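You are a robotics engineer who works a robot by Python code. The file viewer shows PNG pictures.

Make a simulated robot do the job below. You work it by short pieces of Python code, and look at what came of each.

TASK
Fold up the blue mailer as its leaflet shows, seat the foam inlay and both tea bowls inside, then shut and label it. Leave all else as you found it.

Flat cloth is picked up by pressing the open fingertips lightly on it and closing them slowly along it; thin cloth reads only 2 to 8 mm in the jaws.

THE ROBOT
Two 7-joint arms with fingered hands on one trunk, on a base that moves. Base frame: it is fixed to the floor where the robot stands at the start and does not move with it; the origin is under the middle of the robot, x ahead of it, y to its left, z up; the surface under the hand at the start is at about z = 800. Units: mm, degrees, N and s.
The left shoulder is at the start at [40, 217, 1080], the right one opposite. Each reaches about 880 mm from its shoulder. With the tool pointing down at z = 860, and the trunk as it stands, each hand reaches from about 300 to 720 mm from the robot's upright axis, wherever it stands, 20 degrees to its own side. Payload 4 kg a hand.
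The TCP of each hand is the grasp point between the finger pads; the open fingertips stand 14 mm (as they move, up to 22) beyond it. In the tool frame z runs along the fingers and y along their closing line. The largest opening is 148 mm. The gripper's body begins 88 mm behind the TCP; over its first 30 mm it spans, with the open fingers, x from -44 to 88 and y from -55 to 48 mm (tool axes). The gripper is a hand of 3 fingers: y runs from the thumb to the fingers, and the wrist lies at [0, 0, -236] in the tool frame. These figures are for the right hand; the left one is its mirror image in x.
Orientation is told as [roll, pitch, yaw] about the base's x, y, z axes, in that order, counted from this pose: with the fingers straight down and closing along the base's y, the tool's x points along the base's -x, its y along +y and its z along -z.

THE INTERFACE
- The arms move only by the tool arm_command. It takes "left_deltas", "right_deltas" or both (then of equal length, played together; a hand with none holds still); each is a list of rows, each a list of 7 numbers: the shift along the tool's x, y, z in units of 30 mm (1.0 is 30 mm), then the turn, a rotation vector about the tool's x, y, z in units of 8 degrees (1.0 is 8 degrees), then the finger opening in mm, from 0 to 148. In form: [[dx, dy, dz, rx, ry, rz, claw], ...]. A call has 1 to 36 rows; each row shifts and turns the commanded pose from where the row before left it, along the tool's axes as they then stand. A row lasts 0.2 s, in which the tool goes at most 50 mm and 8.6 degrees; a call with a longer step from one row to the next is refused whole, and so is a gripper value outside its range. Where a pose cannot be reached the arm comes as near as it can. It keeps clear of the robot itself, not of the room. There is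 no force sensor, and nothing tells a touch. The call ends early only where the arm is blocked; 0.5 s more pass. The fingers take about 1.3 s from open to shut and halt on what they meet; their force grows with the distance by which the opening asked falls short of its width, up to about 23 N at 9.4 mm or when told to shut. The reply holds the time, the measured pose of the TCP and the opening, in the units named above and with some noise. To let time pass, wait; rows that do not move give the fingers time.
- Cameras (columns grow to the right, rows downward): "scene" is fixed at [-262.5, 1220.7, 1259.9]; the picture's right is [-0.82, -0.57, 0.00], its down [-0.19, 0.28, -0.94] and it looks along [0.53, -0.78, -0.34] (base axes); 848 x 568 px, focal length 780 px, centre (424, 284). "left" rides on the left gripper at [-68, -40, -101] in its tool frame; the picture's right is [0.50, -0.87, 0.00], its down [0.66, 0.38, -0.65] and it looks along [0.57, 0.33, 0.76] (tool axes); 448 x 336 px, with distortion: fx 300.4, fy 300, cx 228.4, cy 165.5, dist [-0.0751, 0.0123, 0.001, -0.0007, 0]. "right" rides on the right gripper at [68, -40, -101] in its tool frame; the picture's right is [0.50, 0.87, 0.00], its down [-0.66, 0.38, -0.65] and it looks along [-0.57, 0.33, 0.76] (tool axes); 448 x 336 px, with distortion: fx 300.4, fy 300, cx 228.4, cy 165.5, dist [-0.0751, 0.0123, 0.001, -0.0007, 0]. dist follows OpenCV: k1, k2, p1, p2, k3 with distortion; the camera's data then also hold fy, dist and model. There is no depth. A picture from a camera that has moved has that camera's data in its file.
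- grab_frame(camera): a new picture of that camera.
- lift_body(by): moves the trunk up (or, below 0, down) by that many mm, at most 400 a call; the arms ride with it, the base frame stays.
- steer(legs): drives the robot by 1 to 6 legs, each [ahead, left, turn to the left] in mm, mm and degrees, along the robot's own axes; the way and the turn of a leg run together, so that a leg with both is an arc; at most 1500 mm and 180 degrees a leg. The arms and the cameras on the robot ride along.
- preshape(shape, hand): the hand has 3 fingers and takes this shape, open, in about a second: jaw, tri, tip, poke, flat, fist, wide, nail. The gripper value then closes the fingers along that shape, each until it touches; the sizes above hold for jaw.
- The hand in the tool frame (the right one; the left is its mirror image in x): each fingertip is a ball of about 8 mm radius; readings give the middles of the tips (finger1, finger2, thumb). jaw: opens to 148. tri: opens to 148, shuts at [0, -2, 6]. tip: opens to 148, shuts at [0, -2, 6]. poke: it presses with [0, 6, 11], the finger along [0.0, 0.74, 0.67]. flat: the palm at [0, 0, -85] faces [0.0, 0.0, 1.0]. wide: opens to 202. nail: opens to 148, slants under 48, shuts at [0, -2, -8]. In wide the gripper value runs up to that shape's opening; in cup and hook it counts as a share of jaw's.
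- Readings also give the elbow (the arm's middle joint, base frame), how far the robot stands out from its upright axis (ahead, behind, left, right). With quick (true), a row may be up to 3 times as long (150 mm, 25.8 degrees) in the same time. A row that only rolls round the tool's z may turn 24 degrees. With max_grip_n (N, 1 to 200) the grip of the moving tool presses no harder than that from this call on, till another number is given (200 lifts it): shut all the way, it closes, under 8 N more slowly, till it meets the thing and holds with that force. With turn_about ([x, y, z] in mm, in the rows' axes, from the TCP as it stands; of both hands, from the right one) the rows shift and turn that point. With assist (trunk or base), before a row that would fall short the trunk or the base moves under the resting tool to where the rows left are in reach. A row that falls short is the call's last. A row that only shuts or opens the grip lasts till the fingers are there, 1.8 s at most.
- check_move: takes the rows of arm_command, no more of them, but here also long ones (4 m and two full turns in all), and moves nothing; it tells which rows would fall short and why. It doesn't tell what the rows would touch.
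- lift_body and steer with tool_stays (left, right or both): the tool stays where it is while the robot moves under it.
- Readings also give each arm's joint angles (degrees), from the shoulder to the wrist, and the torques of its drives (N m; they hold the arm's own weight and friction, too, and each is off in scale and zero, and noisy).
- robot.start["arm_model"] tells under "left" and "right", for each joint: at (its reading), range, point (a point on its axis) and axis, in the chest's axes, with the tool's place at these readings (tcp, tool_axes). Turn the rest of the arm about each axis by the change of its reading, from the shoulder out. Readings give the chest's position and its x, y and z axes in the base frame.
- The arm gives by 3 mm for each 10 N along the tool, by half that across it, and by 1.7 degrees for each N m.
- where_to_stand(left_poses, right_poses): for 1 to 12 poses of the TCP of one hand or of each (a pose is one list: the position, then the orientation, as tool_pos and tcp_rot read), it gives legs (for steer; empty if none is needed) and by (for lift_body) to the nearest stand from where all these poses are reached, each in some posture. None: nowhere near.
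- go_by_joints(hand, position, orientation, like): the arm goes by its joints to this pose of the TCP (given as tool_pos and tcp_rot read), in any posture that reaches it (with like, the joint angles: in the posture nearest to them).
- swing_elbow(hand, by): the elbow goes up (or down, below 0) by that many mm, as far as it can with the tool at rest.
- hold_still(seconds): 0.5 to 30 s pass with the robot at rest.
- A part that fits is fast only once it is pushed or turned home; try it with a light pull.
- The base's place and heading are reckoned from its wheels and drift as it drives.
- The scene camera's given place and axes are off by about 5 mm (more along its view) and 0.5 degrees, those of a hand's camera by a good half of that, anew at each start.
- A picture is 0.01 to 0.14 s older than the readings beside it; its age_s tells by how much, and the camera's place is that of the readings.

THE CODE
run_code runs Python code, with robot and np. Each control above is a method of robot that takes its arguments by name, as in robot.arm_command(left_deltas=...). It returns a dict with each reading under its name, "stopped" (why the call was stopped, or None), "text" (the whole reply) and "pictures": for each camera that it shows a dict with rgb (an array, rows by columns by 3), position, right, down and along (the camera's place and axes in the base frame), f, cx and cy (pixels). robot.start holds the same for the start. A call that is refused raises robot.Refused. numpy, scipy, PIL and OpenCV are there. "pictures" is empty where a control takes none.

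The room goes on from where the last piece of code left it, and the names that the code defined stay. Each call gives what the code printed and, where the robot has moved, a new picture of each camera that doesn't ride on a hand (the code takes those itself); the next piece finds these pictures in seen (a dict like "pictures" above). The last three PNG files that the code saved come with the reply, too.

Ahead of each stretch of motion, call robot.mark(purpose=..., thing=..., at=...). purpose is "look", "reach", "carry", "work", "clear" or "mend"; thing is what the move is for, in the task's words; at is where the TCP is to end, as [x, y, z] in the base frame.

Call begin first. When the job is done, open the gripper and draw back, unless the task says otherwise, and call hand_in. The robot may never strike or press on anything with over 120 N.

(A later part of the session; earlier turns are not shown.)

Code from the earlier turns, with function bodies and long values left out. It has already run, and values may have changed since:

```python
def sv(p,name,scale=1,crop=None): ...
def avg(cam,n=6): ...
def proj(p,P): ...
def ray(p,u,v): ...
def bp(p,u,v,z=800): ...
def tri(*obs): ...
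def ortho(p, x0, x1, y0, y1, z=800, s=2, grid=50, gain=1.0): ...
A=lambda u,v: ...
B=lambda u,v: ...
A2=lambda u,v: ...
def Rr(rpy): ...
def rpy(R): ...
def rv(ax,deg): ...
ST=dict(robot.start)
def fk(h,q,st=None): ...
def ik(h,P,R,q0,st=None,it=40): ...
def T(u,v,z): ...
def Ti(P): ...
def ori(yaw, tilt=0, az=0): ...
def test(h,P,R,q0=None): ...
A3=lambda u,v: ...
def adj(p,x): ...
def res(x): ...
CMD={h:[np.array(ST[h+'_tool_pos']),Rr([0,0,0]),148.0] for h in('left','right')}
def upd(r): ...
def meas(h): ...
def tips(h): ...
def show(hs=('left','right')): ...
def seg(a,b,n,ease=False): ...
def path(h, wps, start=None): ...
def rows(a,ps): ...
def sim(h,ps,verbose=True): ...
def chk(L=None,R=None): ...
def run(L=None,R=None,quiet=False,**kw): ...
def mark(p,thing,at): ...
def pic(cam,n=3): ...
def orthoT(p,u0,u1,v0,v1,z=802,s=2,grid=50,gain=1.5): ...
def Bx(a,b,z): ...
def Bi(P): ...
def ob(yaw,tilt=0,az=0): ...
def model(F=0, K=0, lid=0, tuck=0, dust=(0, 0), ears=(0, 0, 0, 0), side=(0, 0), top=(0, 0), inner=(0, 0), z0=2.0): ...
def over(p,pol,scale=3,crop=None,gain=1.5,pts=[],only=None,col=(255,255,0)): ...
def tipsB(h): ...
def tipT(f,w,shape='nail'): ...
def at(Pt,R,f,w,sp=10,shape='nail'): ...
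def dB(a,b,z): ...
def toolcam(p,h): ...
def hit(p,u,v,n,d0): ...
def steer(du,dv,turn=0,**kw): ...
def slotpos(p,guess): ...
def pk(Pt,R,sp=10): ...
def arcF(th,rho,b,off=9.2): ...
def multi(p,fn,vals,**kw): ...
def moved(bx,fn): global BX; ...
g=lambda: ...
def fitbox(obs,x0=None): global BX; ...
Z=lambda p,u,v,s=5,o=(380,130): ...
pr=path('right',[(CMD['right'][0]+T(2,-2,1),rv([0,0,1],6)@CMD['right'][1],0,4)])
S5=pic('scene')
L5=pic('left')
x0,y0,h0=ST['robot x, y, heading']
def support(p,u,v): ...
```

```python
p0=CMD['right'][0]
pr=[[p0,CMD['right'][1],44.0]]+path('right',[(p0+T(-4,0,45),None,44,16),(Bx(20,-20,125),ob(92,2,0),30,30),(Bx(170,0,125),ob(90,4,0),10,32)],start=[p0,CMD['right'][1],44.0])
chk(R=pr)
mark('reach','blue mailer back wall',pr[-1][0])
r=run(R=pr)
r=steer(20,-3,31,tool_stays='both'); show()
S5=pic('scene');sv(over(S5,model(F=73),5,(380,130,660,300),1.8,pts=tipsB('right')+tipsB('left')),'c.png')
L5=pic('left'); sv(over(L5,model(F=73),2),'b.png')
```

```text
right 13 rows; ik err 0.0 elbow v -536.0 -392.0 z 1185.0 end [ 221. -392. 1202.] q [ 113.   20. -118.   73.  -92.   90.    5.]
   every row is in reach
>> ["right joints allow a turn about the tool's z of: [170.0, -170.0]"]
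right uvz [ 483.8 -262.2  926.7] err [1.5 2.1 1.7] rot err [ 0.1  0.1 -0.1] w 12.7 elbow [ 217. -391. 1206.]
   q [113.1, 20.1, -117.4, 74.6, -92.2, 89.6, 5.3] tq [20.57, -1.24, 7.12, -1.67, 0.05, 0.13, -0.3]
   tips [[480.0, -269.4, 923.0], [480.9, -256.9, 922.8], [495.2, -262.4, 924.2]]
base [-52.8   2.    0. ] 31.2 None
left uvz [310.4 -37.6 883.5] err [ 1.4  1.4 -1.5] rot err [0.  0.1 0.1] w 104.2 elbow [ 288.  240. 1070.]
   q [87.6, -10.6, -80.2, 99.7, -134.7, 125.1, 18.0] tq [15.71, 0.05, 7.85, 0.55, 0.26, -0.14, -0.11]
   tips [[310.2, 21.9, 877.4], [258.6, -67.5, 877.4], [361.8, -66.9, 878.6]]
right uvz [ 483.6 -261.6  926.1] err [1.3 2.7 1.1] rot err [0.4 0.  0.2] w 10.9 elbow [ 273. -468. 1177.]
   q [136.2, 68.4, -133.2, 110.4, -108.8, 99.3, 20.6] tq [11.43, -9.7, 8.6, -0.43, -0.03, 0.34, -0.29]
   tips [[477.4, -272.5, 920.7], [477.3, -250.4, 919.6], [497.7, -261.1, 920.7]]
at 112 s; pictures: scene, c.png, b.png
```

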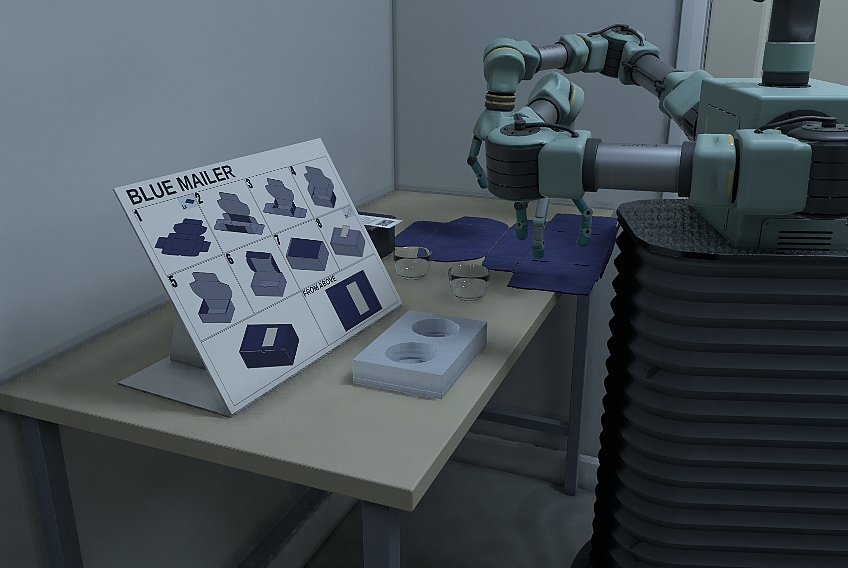

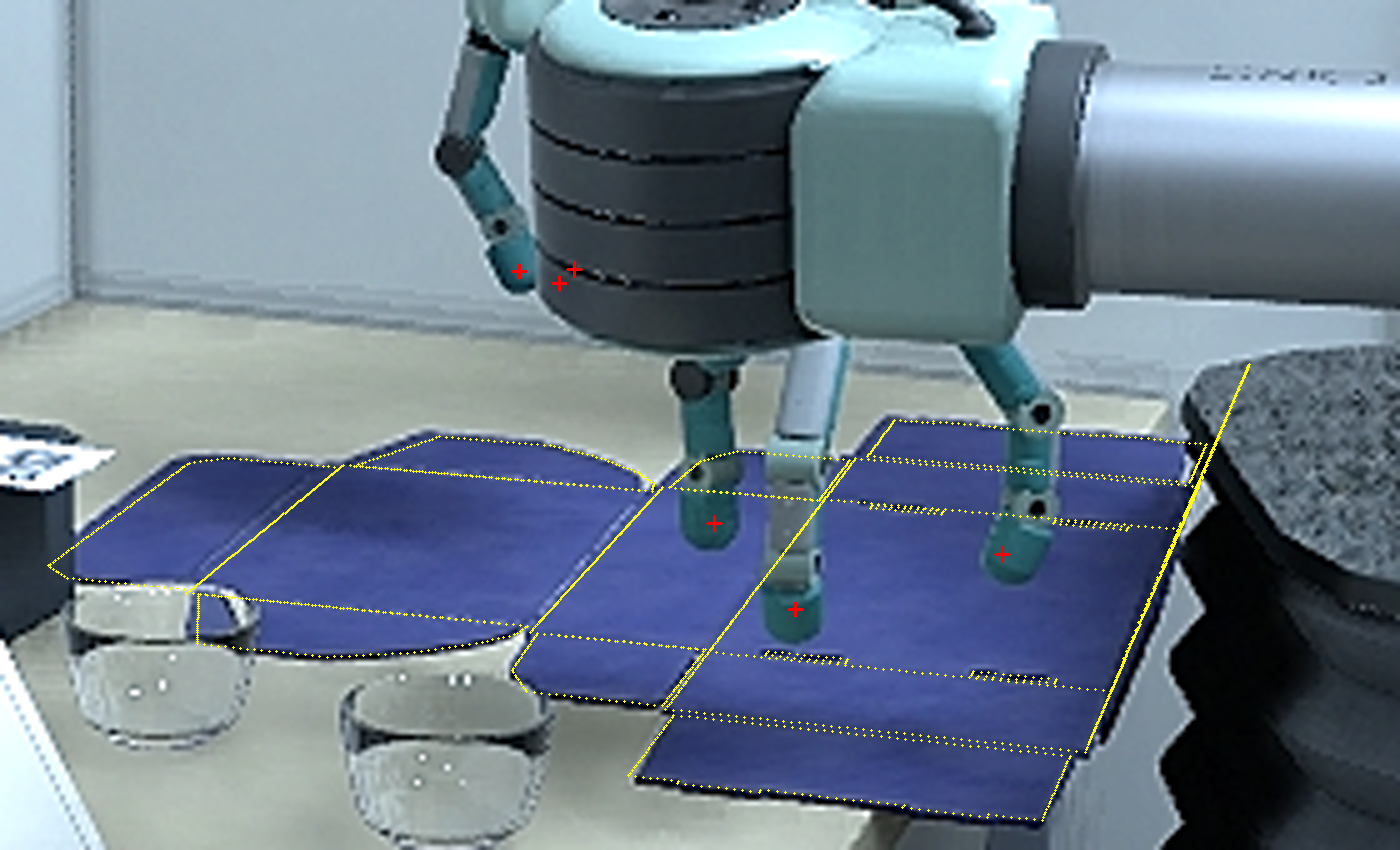

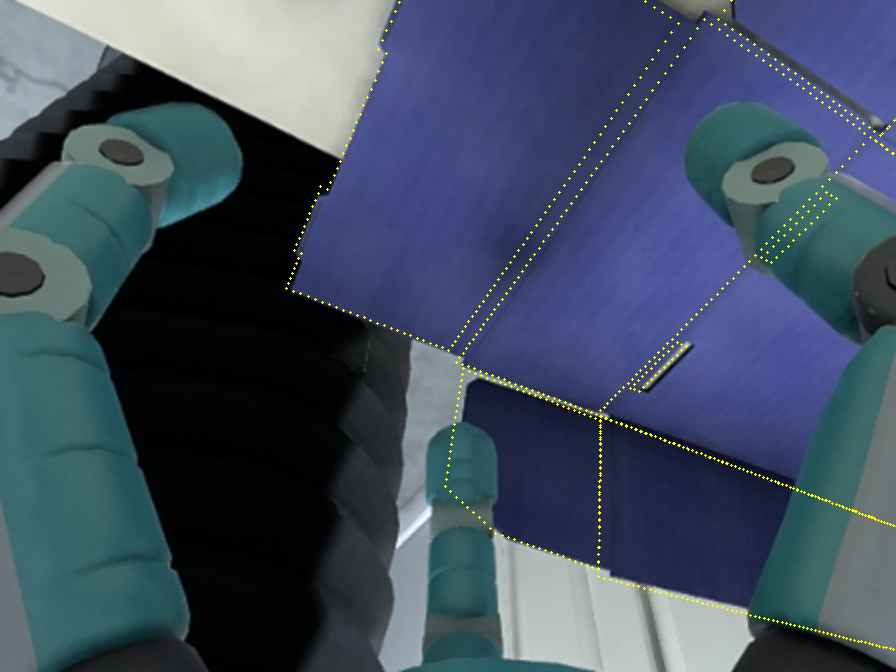

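```python
BX=[312.5,-272.5,2.5]
for h in CMD: CMD[h][0]=meas(h)[0].copy()
mark('reach','blue mailer back wall',Bx(385,20,105))
r=robot.preshape(shape='poke',hand='right'); upd(r); CMD['right'][2]=0.0
pl=path('left',[(Bx(-5,240,35),ob(60),104,14),(Bx(-5,240,21),None,None,7),(Bx(-5,240,13.5),None,None,3)])
pr=path('right',[pk(Bx(385,20,100),ob(90,10,0),26)])
chk(pl,pr)
r=run(pl,pr); print(ST['right_fingertips'],Bi(np.array(tipsB('left'))).round(1))
R5=pic('right'); sv(over(R5,model(F=73),2,pts=tipsB('right')),'a.png')
```

```text
left 9 rows; ik err 0.3 elbow v 238.0 244.0 z 1016.0 end [ 280.  244. 1016.] q [  79.   -9.  -86.  103. -141.  121.   24.]
   every row is in reach
right 9 rows; ik err 0.1 elbow v -457.0 -322.0 z 1162.0 end [ 389. -322. 1162.] q [ 110.   42. -125.   53.  -94.   87.   -4.]
   every row is in reach
>> ["left joints allow a turn about the tool's z of: [210.0, -160.0]", "right joints allow a turn about the tool's z of: [180.0, -160.0]"]
left uvz [298.3 -33.6 816.8] err [ 1.3 -0.6  3.3] rot err [-0.4  0.2  0.3] w 104.3 elbow [ 280.  245. 1021.]
   q [79.8, -9.0, -85.6, 103.4, -139.8, 120.7, 24.6] tq [13.66, -0.29, 5.51, 1.22, 0.0, -0.19, -0.03]
   tips [[295.3, 25.8, 810.2], [247.9, -66.0, 811.0], [351.0, -60.5, 812.0]]
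right uvz [ 698.1 -238.6  905.4] err [ 2.8 -2.8 -0.1] rot err [ 0.5 -0.1  0.1] w 0.0 elbow [ 387. -329. 1157.]
   q [108.5, 43.7, -119.5, 54.0, -99.4, 89.5, -4.2] tq [19.16, -4.83, 6.29, -1.39, 0.08, 0.2, -0.31]
   tips [[683.3, -256.1, 934.8], [683.2, -222.2, 936.5], [699.6, -238.9, 899.4]]
[[16.6, 10.2, -31.8], [-17.3, 8.5, -33.0], [0.5, -0.4, 6.2]] [[ -4.2 298.8  10.2]
 [-55.5 209.2  11. ]
 [ 47.7 210.1  12. ]]
at 117 s; pictures: scene, a.png
```

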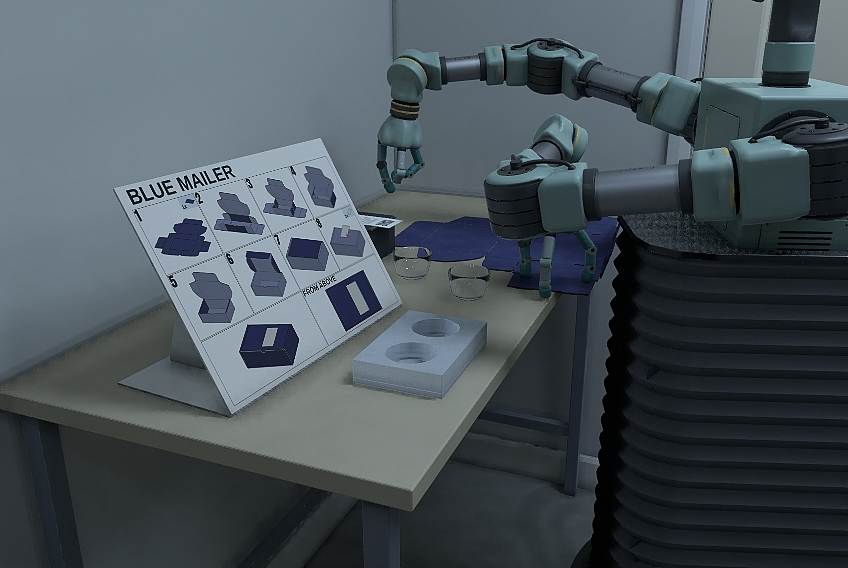

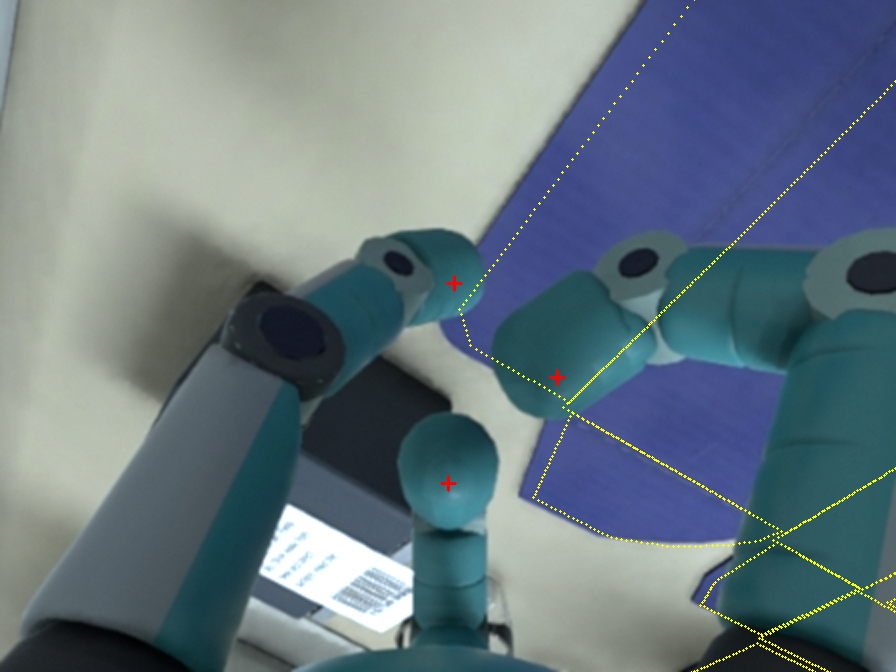

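```python
L_flat=list(CMD['left']); EP=T(286.5,0,800)
def rock(phi,dz=0):
    Rm=rv(T(0,1,0),-phi); return (EP+Rm@(L_flat[0]+[0,0,dz]-EP),Rm@L_flat[1],104,6)
pl=path('left',[rock(p,-1) for p in (3,6,9,12,15,18)])
chk(pl)
mark('work','blue mailer back wall',pl[-1][0])
r=run(pl)
S5=pic('scene');sv(over(S5,{},5,(360,130,640,300),1.8,pts=tipsB('right')+tipsB('left')),'c.png')
R5=pic('right'); sv(over(R5,{},2,pts=tipsB('right')),'a.png'); sv(over(pic('left'),{},2),'b.png')
```

```text
left 10 rows; ik err 0.2 elbow v 239.0 245.0 z 1019.0 end [ 283.  239. 1032.] q [  82.  -10.  -93.  118. -156.  121.   39.]
   every row is in reach
>> ["left joints allow a turn about the tool's z of: [200.0, -140.0]"]
left uvz [292.3 -34.  819.3] err [-0.3 -1.1  4.2] rot err [-0.6  0.5 -0. ] w 103.8 elbow [ 286.  236. 1062.]
   q [87.7, -10.4, -95.1, 118.1, -148.2, 113.1, 46.0] tq [13.04, 0.41, 4.26, -0.98, -0.14, -0.21, 0.02]
   tips [[291.7, 25.3, 811.9], [246.4, -66.0, 798.6], [343.9, -61.1, 830.8]]
at 119 s; pictures: scene, c.png, a.png, b.png
```

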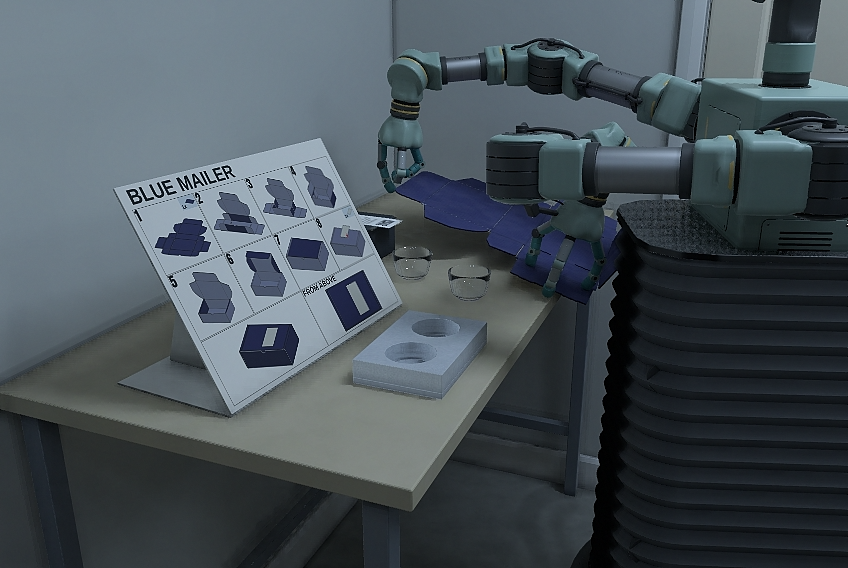

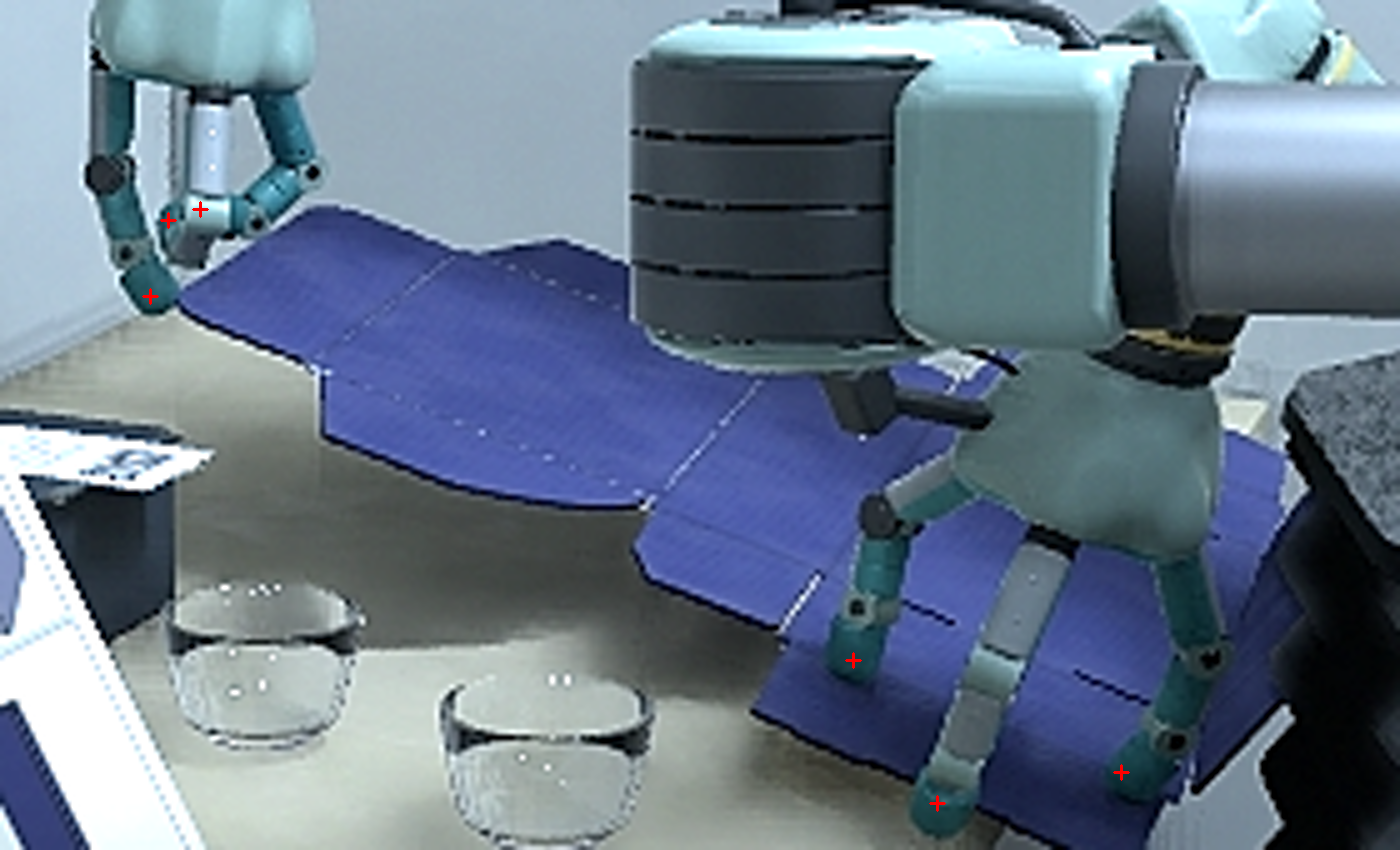

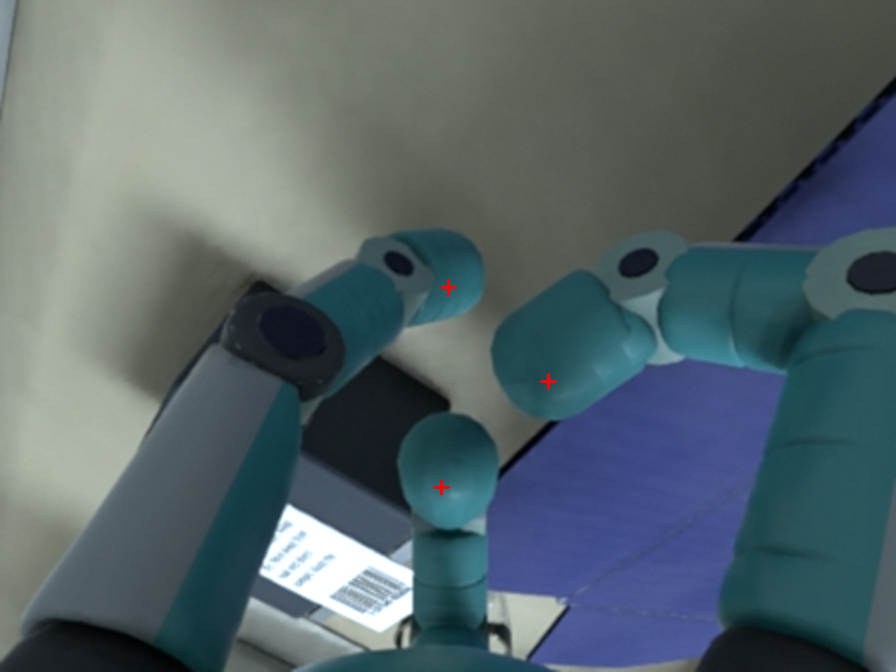

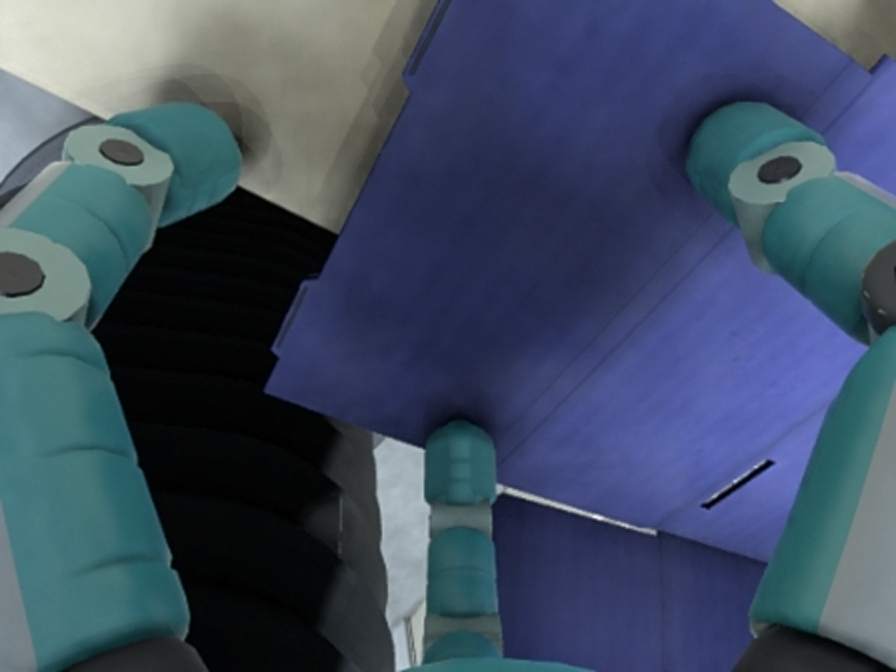

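```python
Z=lambda p,u,v,s=5,o=(360,130):(p,o[0]+u/s,o[1]+v/s)
X,e=tri(Z(S5,320,371),(R5,566/2,603/2)); print('junction',Bi(X).round(1),e)
def plane(p,a,b):
    n=np.cross(ray(p,*a),ray(p,*b)); n/=np.linalg.norm(n); return n,n@p['position']
def lineat(pl1,pl2,b):
    A_=np.array([pl1[0],pl2[0],dB(0,1,0)]); return Bi(np.linalg.solve(A_,[pl1[1],pl2[1],dB(0,1,0)@Bx(0,b,0)]))
e1=plane(R5,(894/2,86/2),(503/2,477/2)); e2=plane(S5,Z(S5,305,210)[1:],Z(S5,190,288)[1:])
for b in(-50,20,80): print(lineat(e1,e2,b).round(1))
for uv,b in[((320,371),104),((648,503),108),((815,578),114),((324,436),168.5)]:
    print(Bi(hit(*Z(S5,*uv),dB(0,1,0),dB(0,1,0)@Bx(0,b,0))).round(1))
print(Bi(np.array(tipsB('right'))).round(1))
```

```text
junction [281.6 110.9  95.2] [3.510935365597058, 3.5109353655967097]
[354.5 -50.  117.3]
[352.5  20.  115.9]
[350.8  80.  114.8]
[280.5 104.   94.9]
[144.1 108.   53.5]
[ 75.8 114.   31.2]
[256.4 168.5  86.2]
[[369.9   1.9 134.8]
 [371.3  35.8 136.5]
 [386.9  18.4  99.4]]
at 119 s; pictures: none, as the robot has not moved
```

```python
Rh=ob(90,3,0)
off=np.array([-1.5,1.5,0])   # reading minus command of the right hand, undone
def rb(a,b,z,R,sp=10): return pk(Bx(a+off[0],b+off[1],z),R,sp)
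pr=path('right',[rb(368,20,102,ob(90,5,0),8),rb(350,20,102,Rh,6)])
chk(R=pr)
mark('reach','blue mailer back wall',pr[-1][0])
r=run(R=pr); print(Bi(np.array(tipsB('right'))).round(1))
S5=pic('scene');sv(over(S5,{},7,(360,110,520,260),1.8,pts=tipsB('right')),'c.png')
R5=pic('right'); sv(over(R5,{},2,pts=tipsB('right')),'a.png')
```

```text
right 6 rows; ik err 0.2 elbow v -331.0 -319.0 z 1155.0 end [ 385. -331. 1162.] q [ 110.   43. -122.   56.  -99.   97.   -6.]
   every row is in reach
>> ["right joints allow a turn about the tool's z of: [180.0, -160.0]"]
right uvz [ 659.8 -236.2  908. ] err [ 0.3 -0.3  0.4] rot err [0.2 0.  0.2] w 0.0 elbow [ 383. -336. 1165.]
   q [111.0, 44.5, -122.1, 57.7, -99.0, 97.3, -5.9] tq [19.17, -4.67, 6.27, -1.52, 0.16, 0.3, -0.36]
   tips [[648.7, -253.4, 939.2], [648.8, -219.5, 940.6], [660.5, -236.6, 901.8]]
[[336.7   4.4 139.2]
 [338.3  38.3 140.6]
 [349.3  20.7 101.8]]
at 121 s; pictures: scene, c.png, a.png
```

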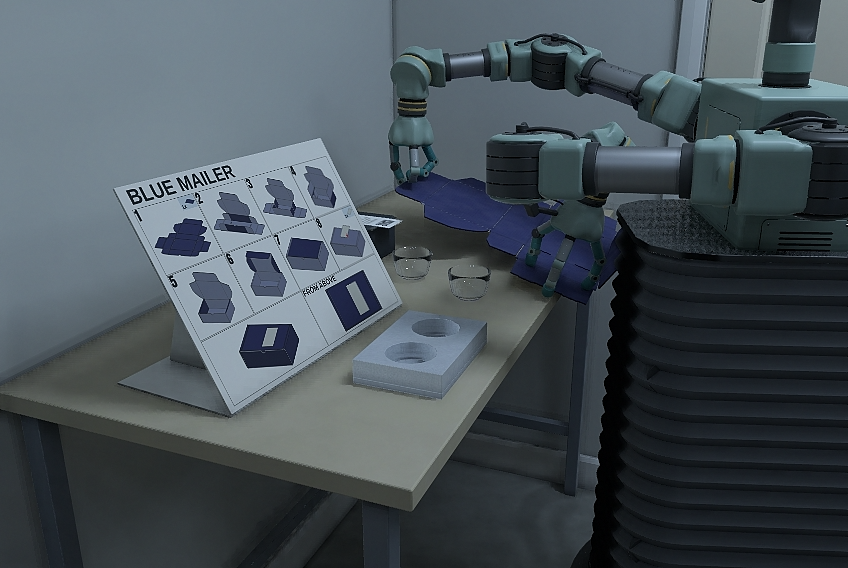

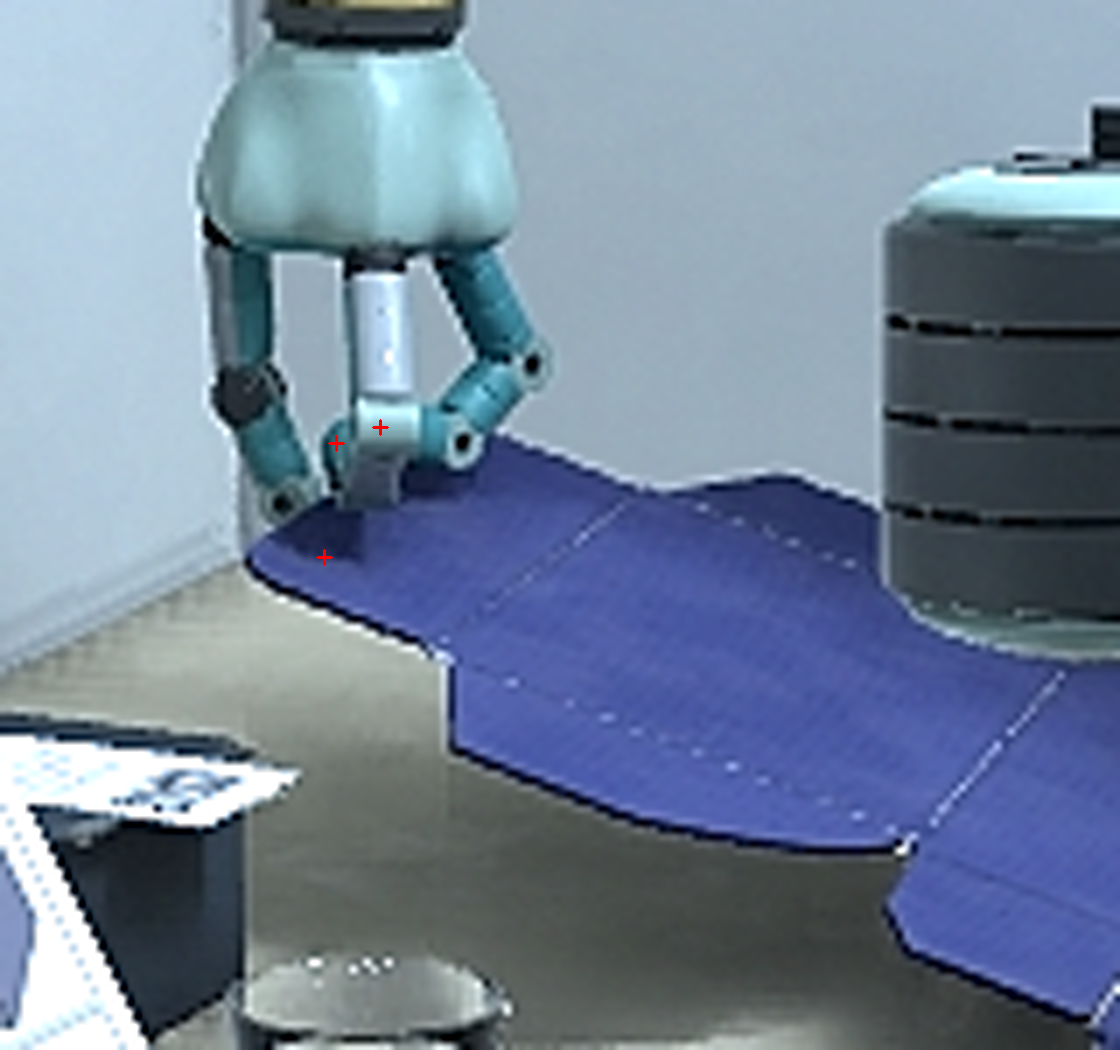

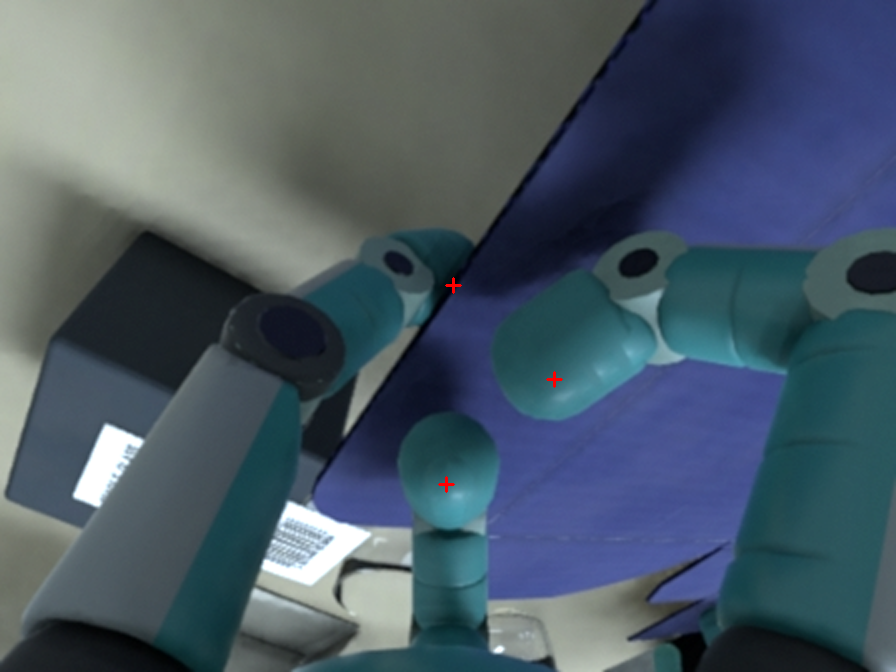

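```python
def hookpt(phi,gam,Rr_,o):
    f=np.radians(phi); g=np.radians(gam)
    return (-24.5+104*np.cos(f)+Rr_*np.cos(g)-o[0], 1+104*np.sin(f)+Rr_*np.sin(g)-o[1])
wl=[];wr=[]
for i,phi in enumerate((16,13.5,11,8.5,6,3,0)):
    s=(18-phi)/18; P_,R_,_,_=rock(phi,-1-3*s); wl.append([P_,R_,104.0])
    a,z=hookpt(phi,16.9+10*s,292-2.5*s,(4.7,15.2)); wr.append(list(rb(a,20,z,Rh)[:3]))
for i,g in enumerate((29.5,32,34.5,37,40)):
    s=(i+1)/5; P_,R_,_,_=rock(0,-4-4*s); wl.append([P_,R_,104.0])
    a,z=hookpt(0,g,289.5-3.5*s,(4.7+4*s,15.2+4*s)); wr.append(list(rb(a,20,z,ob(90,3-3*s,0))[:3]))
chk(wl,wr)
mark('work','blue mailer back wall',wr[-1][0])
r=run(wl,wr); print(Bi(np.array(tipsB('right'))).round(1))
S5=pic('scene');sv(over(S5,model(F=73,K=40),5,(360,60,640,300),1.8,pts=tipsB('right'),only=('back','lid','tuck','dust0','base')),'c.png')
R5=pic('right'); sv(over(R5,{},2,pts=tipsB('right')),'a.png')
```

```text
left 12 rows; ik err 0.3 elbow v 240.0 246.0 z 1040.0 end [ 282.  246. 1040.] q [  83.   -9.  -91.  103. -132.  111.   30.]
   every row is in reach
right 12 rows; ik err 0.3 elbow v -369.0 -333.0 z 1164.0 end [ 352. -369. 1205.] q [ 122.   49. -125.   71. -101.  107.   -3.]
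   every row is in reach
>> ["left joints allow a turn about the tool's z of: [210.0, -160.0]", "right joints allow a turn about the tool's z of: [180.0, -170.0]"]
left uvz [297.4 -34.7 816.5] err [ 0.4 -1.7 11. ] rot err [-1.4 -0.1 -0.2] w 103.4 elbow [ 283.  249. 1048.]
   q [84.4, -8.5, -89.8, 103.8, -131.6, 111.0, 30.3] tq [10.15, -0.11, 0.64, -0.24, -0.19, -0.24, 0.11]
   tips [[295.0, 24.6, 808.9], [246.1, -67.4, 810.9], [350.5, -62.9, 811.7]]
right uvz [ 599.8 -237.6  970.9] err [ 0.1  0.8 -0.3] rot err [ 0.3 -0.1 -0. ] w 0.0 elbow [ 350. -371. 1205.]
   q [123.0, 49.6, -124.9, 71.8, -101.6, 107.1, -2.9] tq [16.99, -6.91, 6.47, -1.45, 0.35, 0.72, -0.37]
   tips [[590.3, -254.8, 1002.6], [590.5, -220.9, 1004.0], [598.4, -236.9, 965.8]]
[[278.3   5.5 202.6]
 [280.   39.4 204. ]
 [287.2  23.1 165.8]]
at 124 s; pictures: scene, c.png, a.png
```

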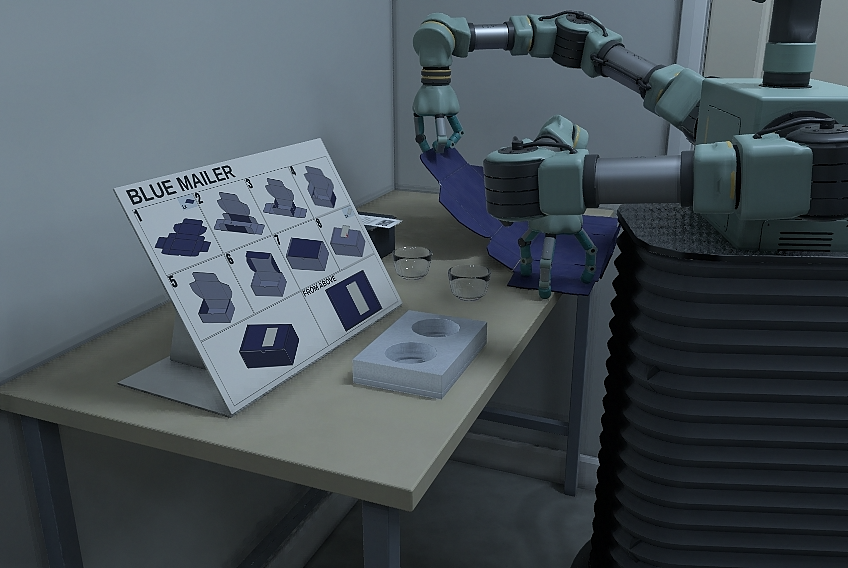

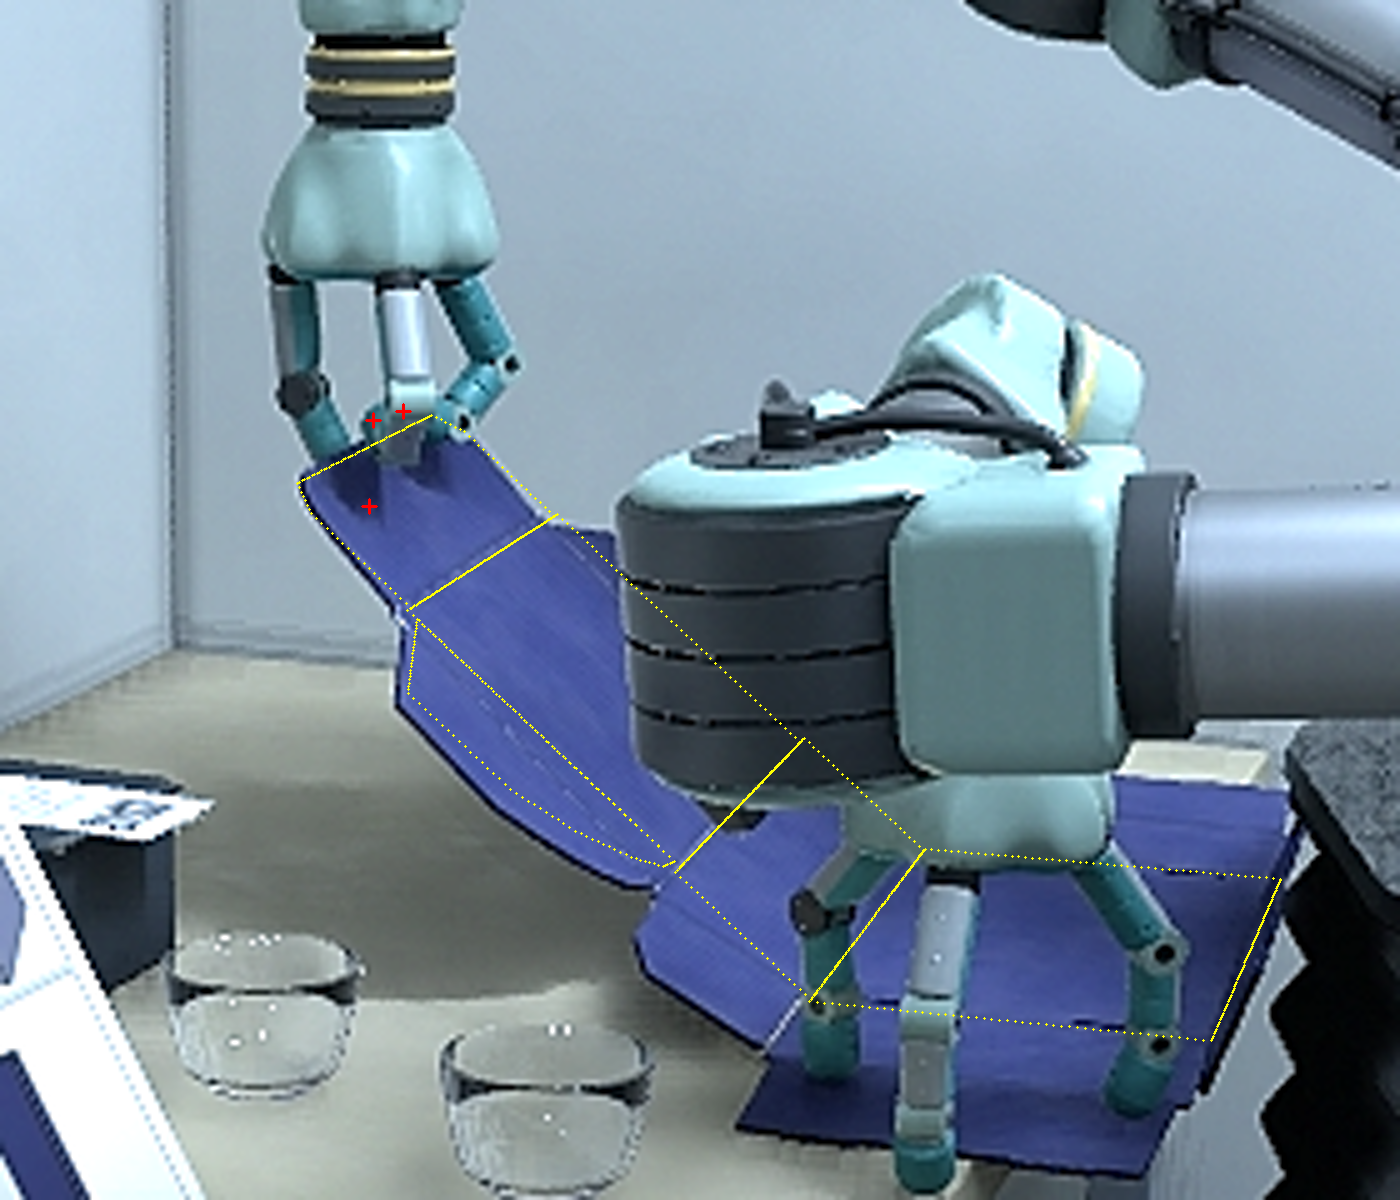

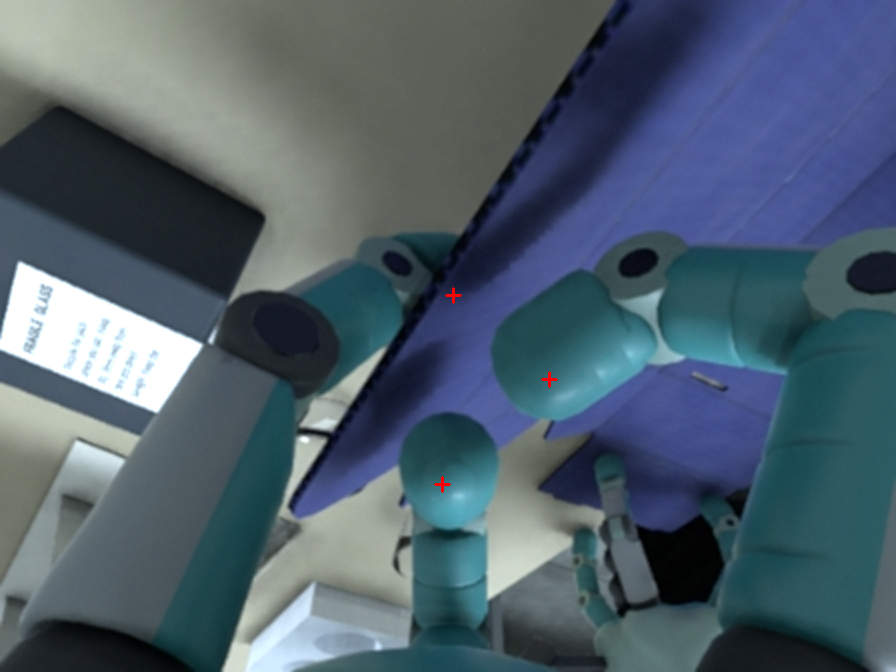

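```python
def sb(p,u,v,b,s=5,o=(360,60)): return Bi(hit(p,o[0]+u/s,o[1]+v/s,dB(0,1,0),dB(0,1,0)@Bx(0,b,0)))
def chain(p,pts,**kw):
    X=np.array([sb(p,u,v,b,**kw) for u,v,b in pts]); D=np.diff(X[:,[0,2]],axis=0)
    print(X.round(1).tolist(),'len',np.linalg.norm(D,axis=1).round(1),'ang',np.degrees(np.arctan2(D[:,1],D[:,0])).round(1))
chain(S5,[(808,998,114),(656,892,108),(403,620,104),(299,483,88)])
print(ST['right_joint torques'])
```

```text
[[77.5, 114.0, 2.8], [140.5, 108.0, 38.1], [245.9, 104.0, 138.0], [294.4, 88.0, 186.3]] len [ 72.2 145.2  68.5] ang [29.2 43.5 44.9]
[16.99, -6.91, 6.47, -1.45, 0.35, 0.72, -0.37]
at 124 s; pictures: none, as the robot has not moved
```

```python
HX=np.array([79.0,1.0])
def ev(d): return np.array([np.cos(np.radians(d)),np.sin(np.radians(d))])
wr=[]
for g in np.linspace(44,100,15):
    Rr_=np.interp(g,[40,65,88],[286,280.5,275]); psi=g+np.interp(g,[40,65,88],[5,10,15]); dp=np.interp(g,[40,65,90],[18,17,14])
    c=HX+Rr_*ev(g)-dp*ev(psi)+10.5*ev(psi-90)
    wr.append(list(rb(c[0],np.interp(g,[40,100],[20,55]),c[1],ob(90,np.interp(g,[40,70,100],[0,3,12]),180))[:3]))
Rm=rv(dB(1,0,0),1.5); piv=Bx(0,210,10)
wl=path('left',[(piv+Rm@(CMD['left'][0]-piv)+[0,0,-3],Rm@CMD['left'][1],None,2)])
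chk(None,wr)
mark('work','blue mailer back wall',wr[-1][0])
r=run(wl,wr); print(Bi(np.array(tipsB('right'))).round(1))
S5=pic('scene');sv(over(S5,model(F=73,K=72,lid=35,tuck=8),4,(400,20,680,300),1.8,pts=tipsB('right'),only=('back','lid','tuck','dust0','base')),'c.png')
R5=pic('right'); sv(over(R5,model(F=73,K=72,lid=35,tuck=8),2,pts=tipsB('right'),only=('back','lid','tuck')),'a.png')
L5=pic('left'); sv(over(L5,model(F=73,K=72,lid=35,tuck=8),2),'b.png')
```

```text
right 15 rows; ik err 0.2 elbow v -446.0 -371.0 z 1212.0 end [ 264. -446. 1244.] q [ 148.   60. -123.  112.  -95.  131.   16.]
   every row is in reach
>> ["left joints allow a turn about the tool's z of: [210.0, -160.0]", "right joints allow a turn about the tool's z of: [170.0, -180.0]"]
left uvz [297.  -34.6 817. ] err [-0.  -1.8 13.7] rot err [-2.   0.5 -0.1] w 104.4 elbow [ 282.  248. 1045.]
   q [84.8, -9.1, -90.1, 102.5, -130.8, 111.4, 29.5] tq [7.78, -1.04, -0.79, -0.75, -0.7, -0.79, 0.11]
   tips [[294.4, 24.8, 810.3], [246.5, -66.7, 812.2], [350.3, -62.5, 810.7]]
right uvz [ 356.5 -217.5 1071.8] err [ 0.2 -3.4  2.8] rot err [ 0.  -0.6 -0.1] w 0.0 elbow [ 265. -451. 1237.]
   q [147.5, 61.7, -120.3, 112.7, -97.9, 134.1, 15.4] tq [7.86, -9.2, 6.34, -0.35, 1.15, 0.52, -0.41]
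   tips [[354.9, -234.4, 1105.8], [352.9, -199.9, 1105.3], [357.2, -217.2, 1065.5]]
[[ 44.   36.3 305.8]
 [ 43.6  70.8 305.3]
 [ 47.1  53.3 265.5]]
at 128 s; pictures: scene, c.png, a.png, b.png
```

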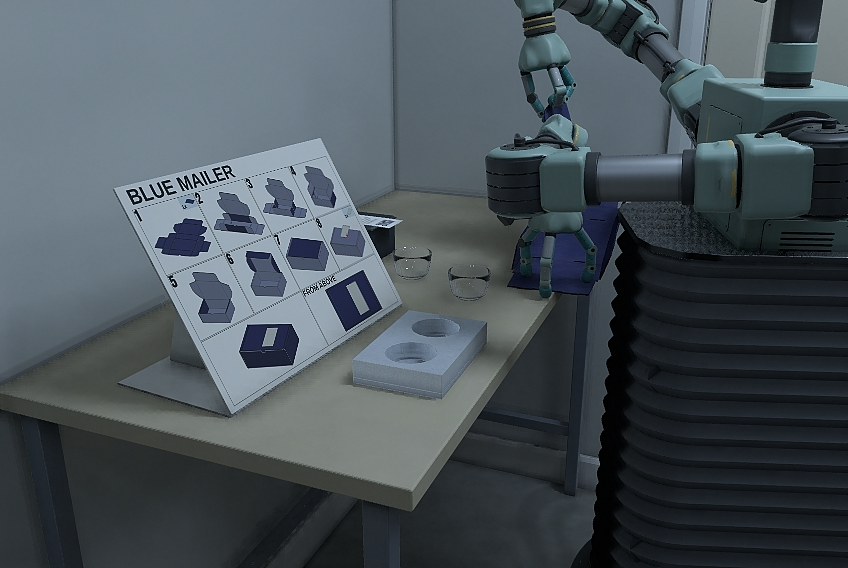

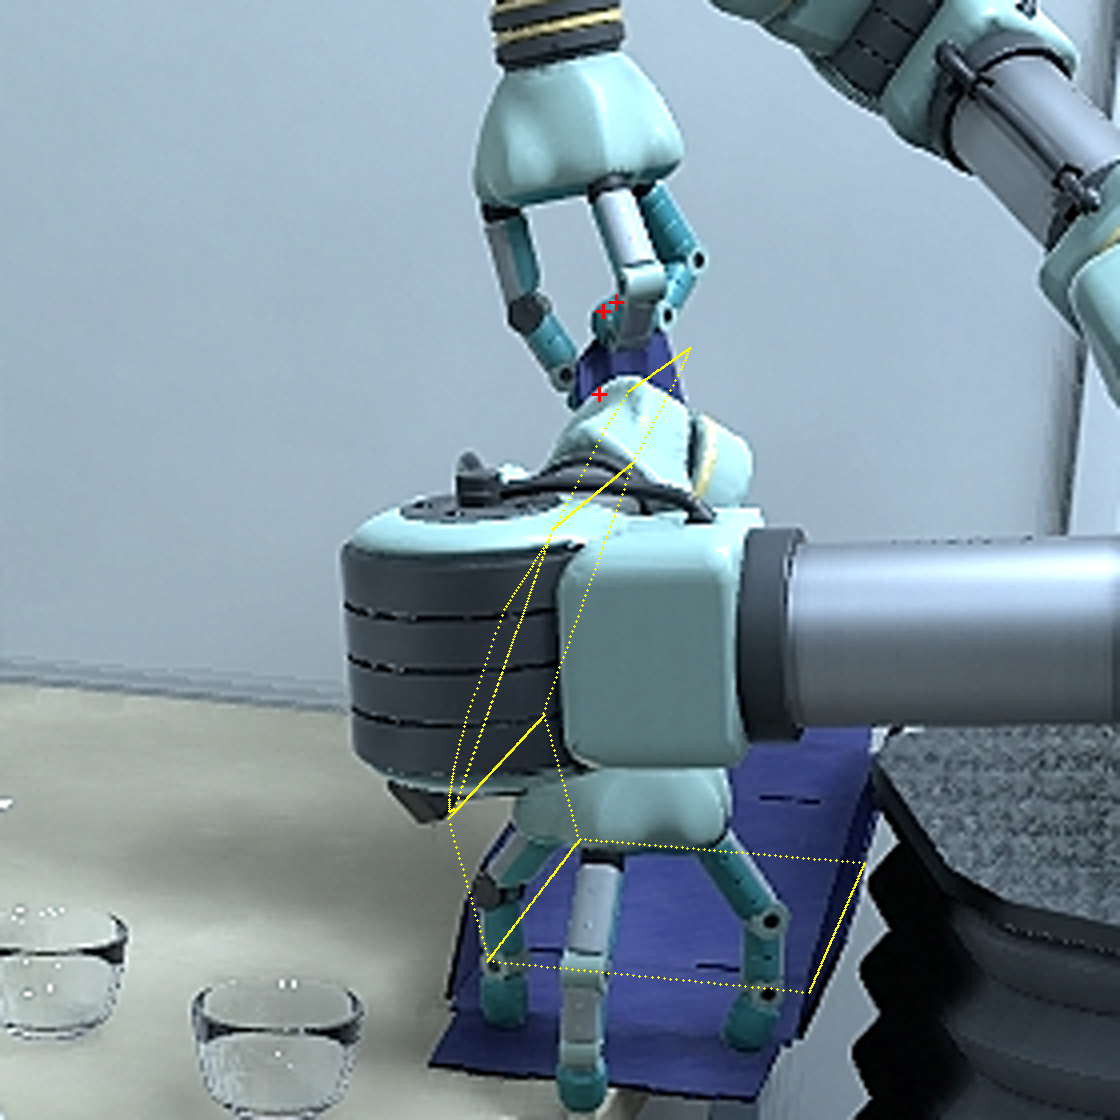

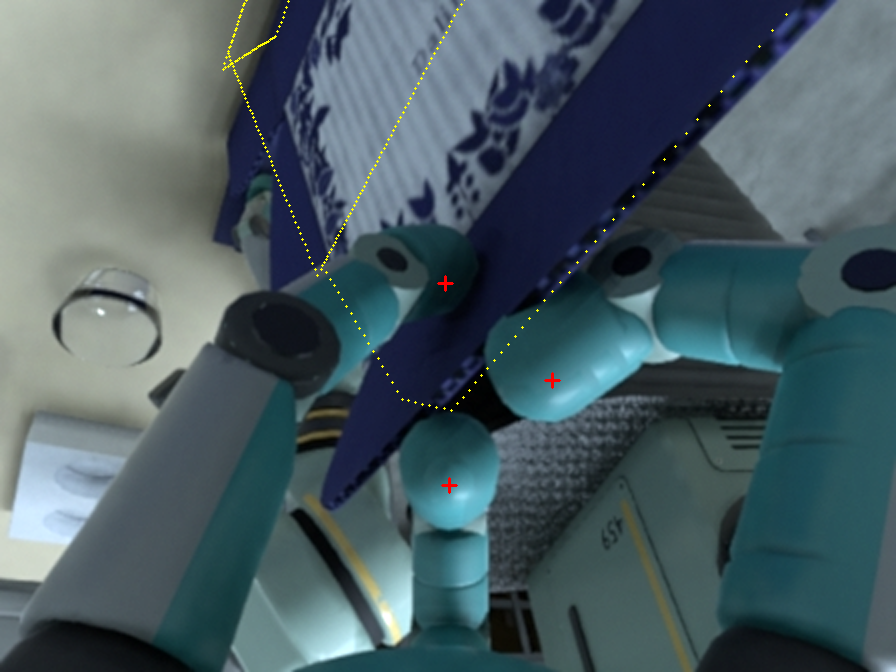

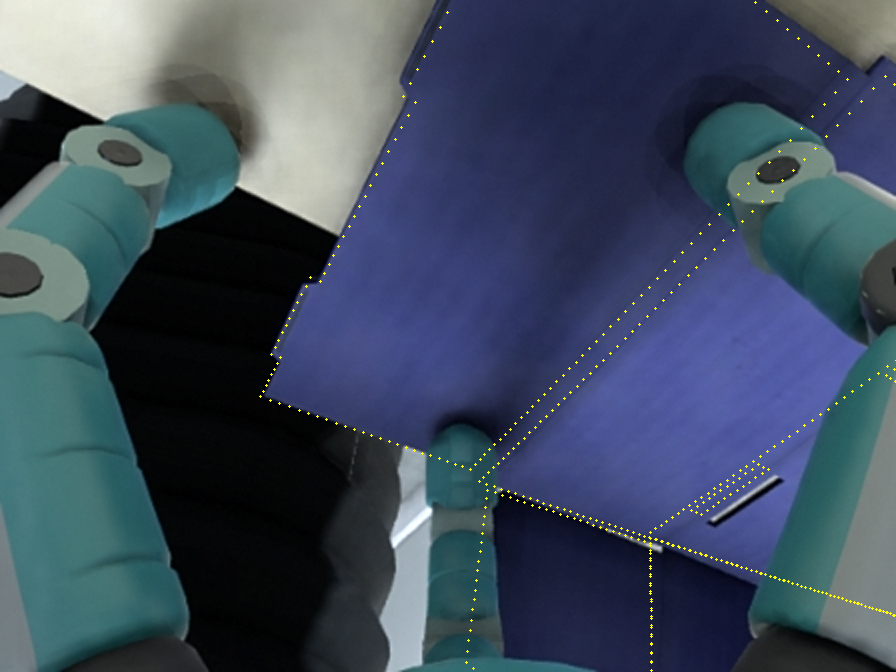

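```python
import inspect
show()
S6=pic('scene');R6=pic('right');L6=pic('left')
sv(S6['rgb'],'s.png',1.5);sv(R6['rgb'],'r.png',2);sv(L6['rgb'],'l.png',2)
```

```text
left uvz [297.  -34.6 817. ] err [-0.  -1.8 13.7] rot err [-2.   0.5 -0.1] w 104.4 elbow [ 282.  248. 1045.]
   q [84.8, -9.1, -90.1, 102.5, -130.8, 111.4, 29.5] tq [7.78, -1.04, -0.79, -0.75, -0.7, -0.79, 0.11]
   tips [[294.4, 24.8, 810.3], [246.5, -66.7, 812.2], [350.3, -62.5, 810.7]]
right uvz [ 356.5 -217.5 1071.8] err [ 0.2 -3.4  2.8] rot err [ 0.  -0.6 -0.1] w 0.0 elbow [ 265. -451. 1237.]
   q [147.5, 61.7, -120.3, 112.7, -97.9, 134.1, 15.4] tq [7.86, -9.2, 6.34, -0.35, 1.15, 0.52, -0.41]
   tips [[354.9, -234.4, 1105.8], [352.9, -199.9, 1105.3], [357.2, -217.2, 1065.5]]
at 128 s; pictures: s.png, r.png, l.png
```

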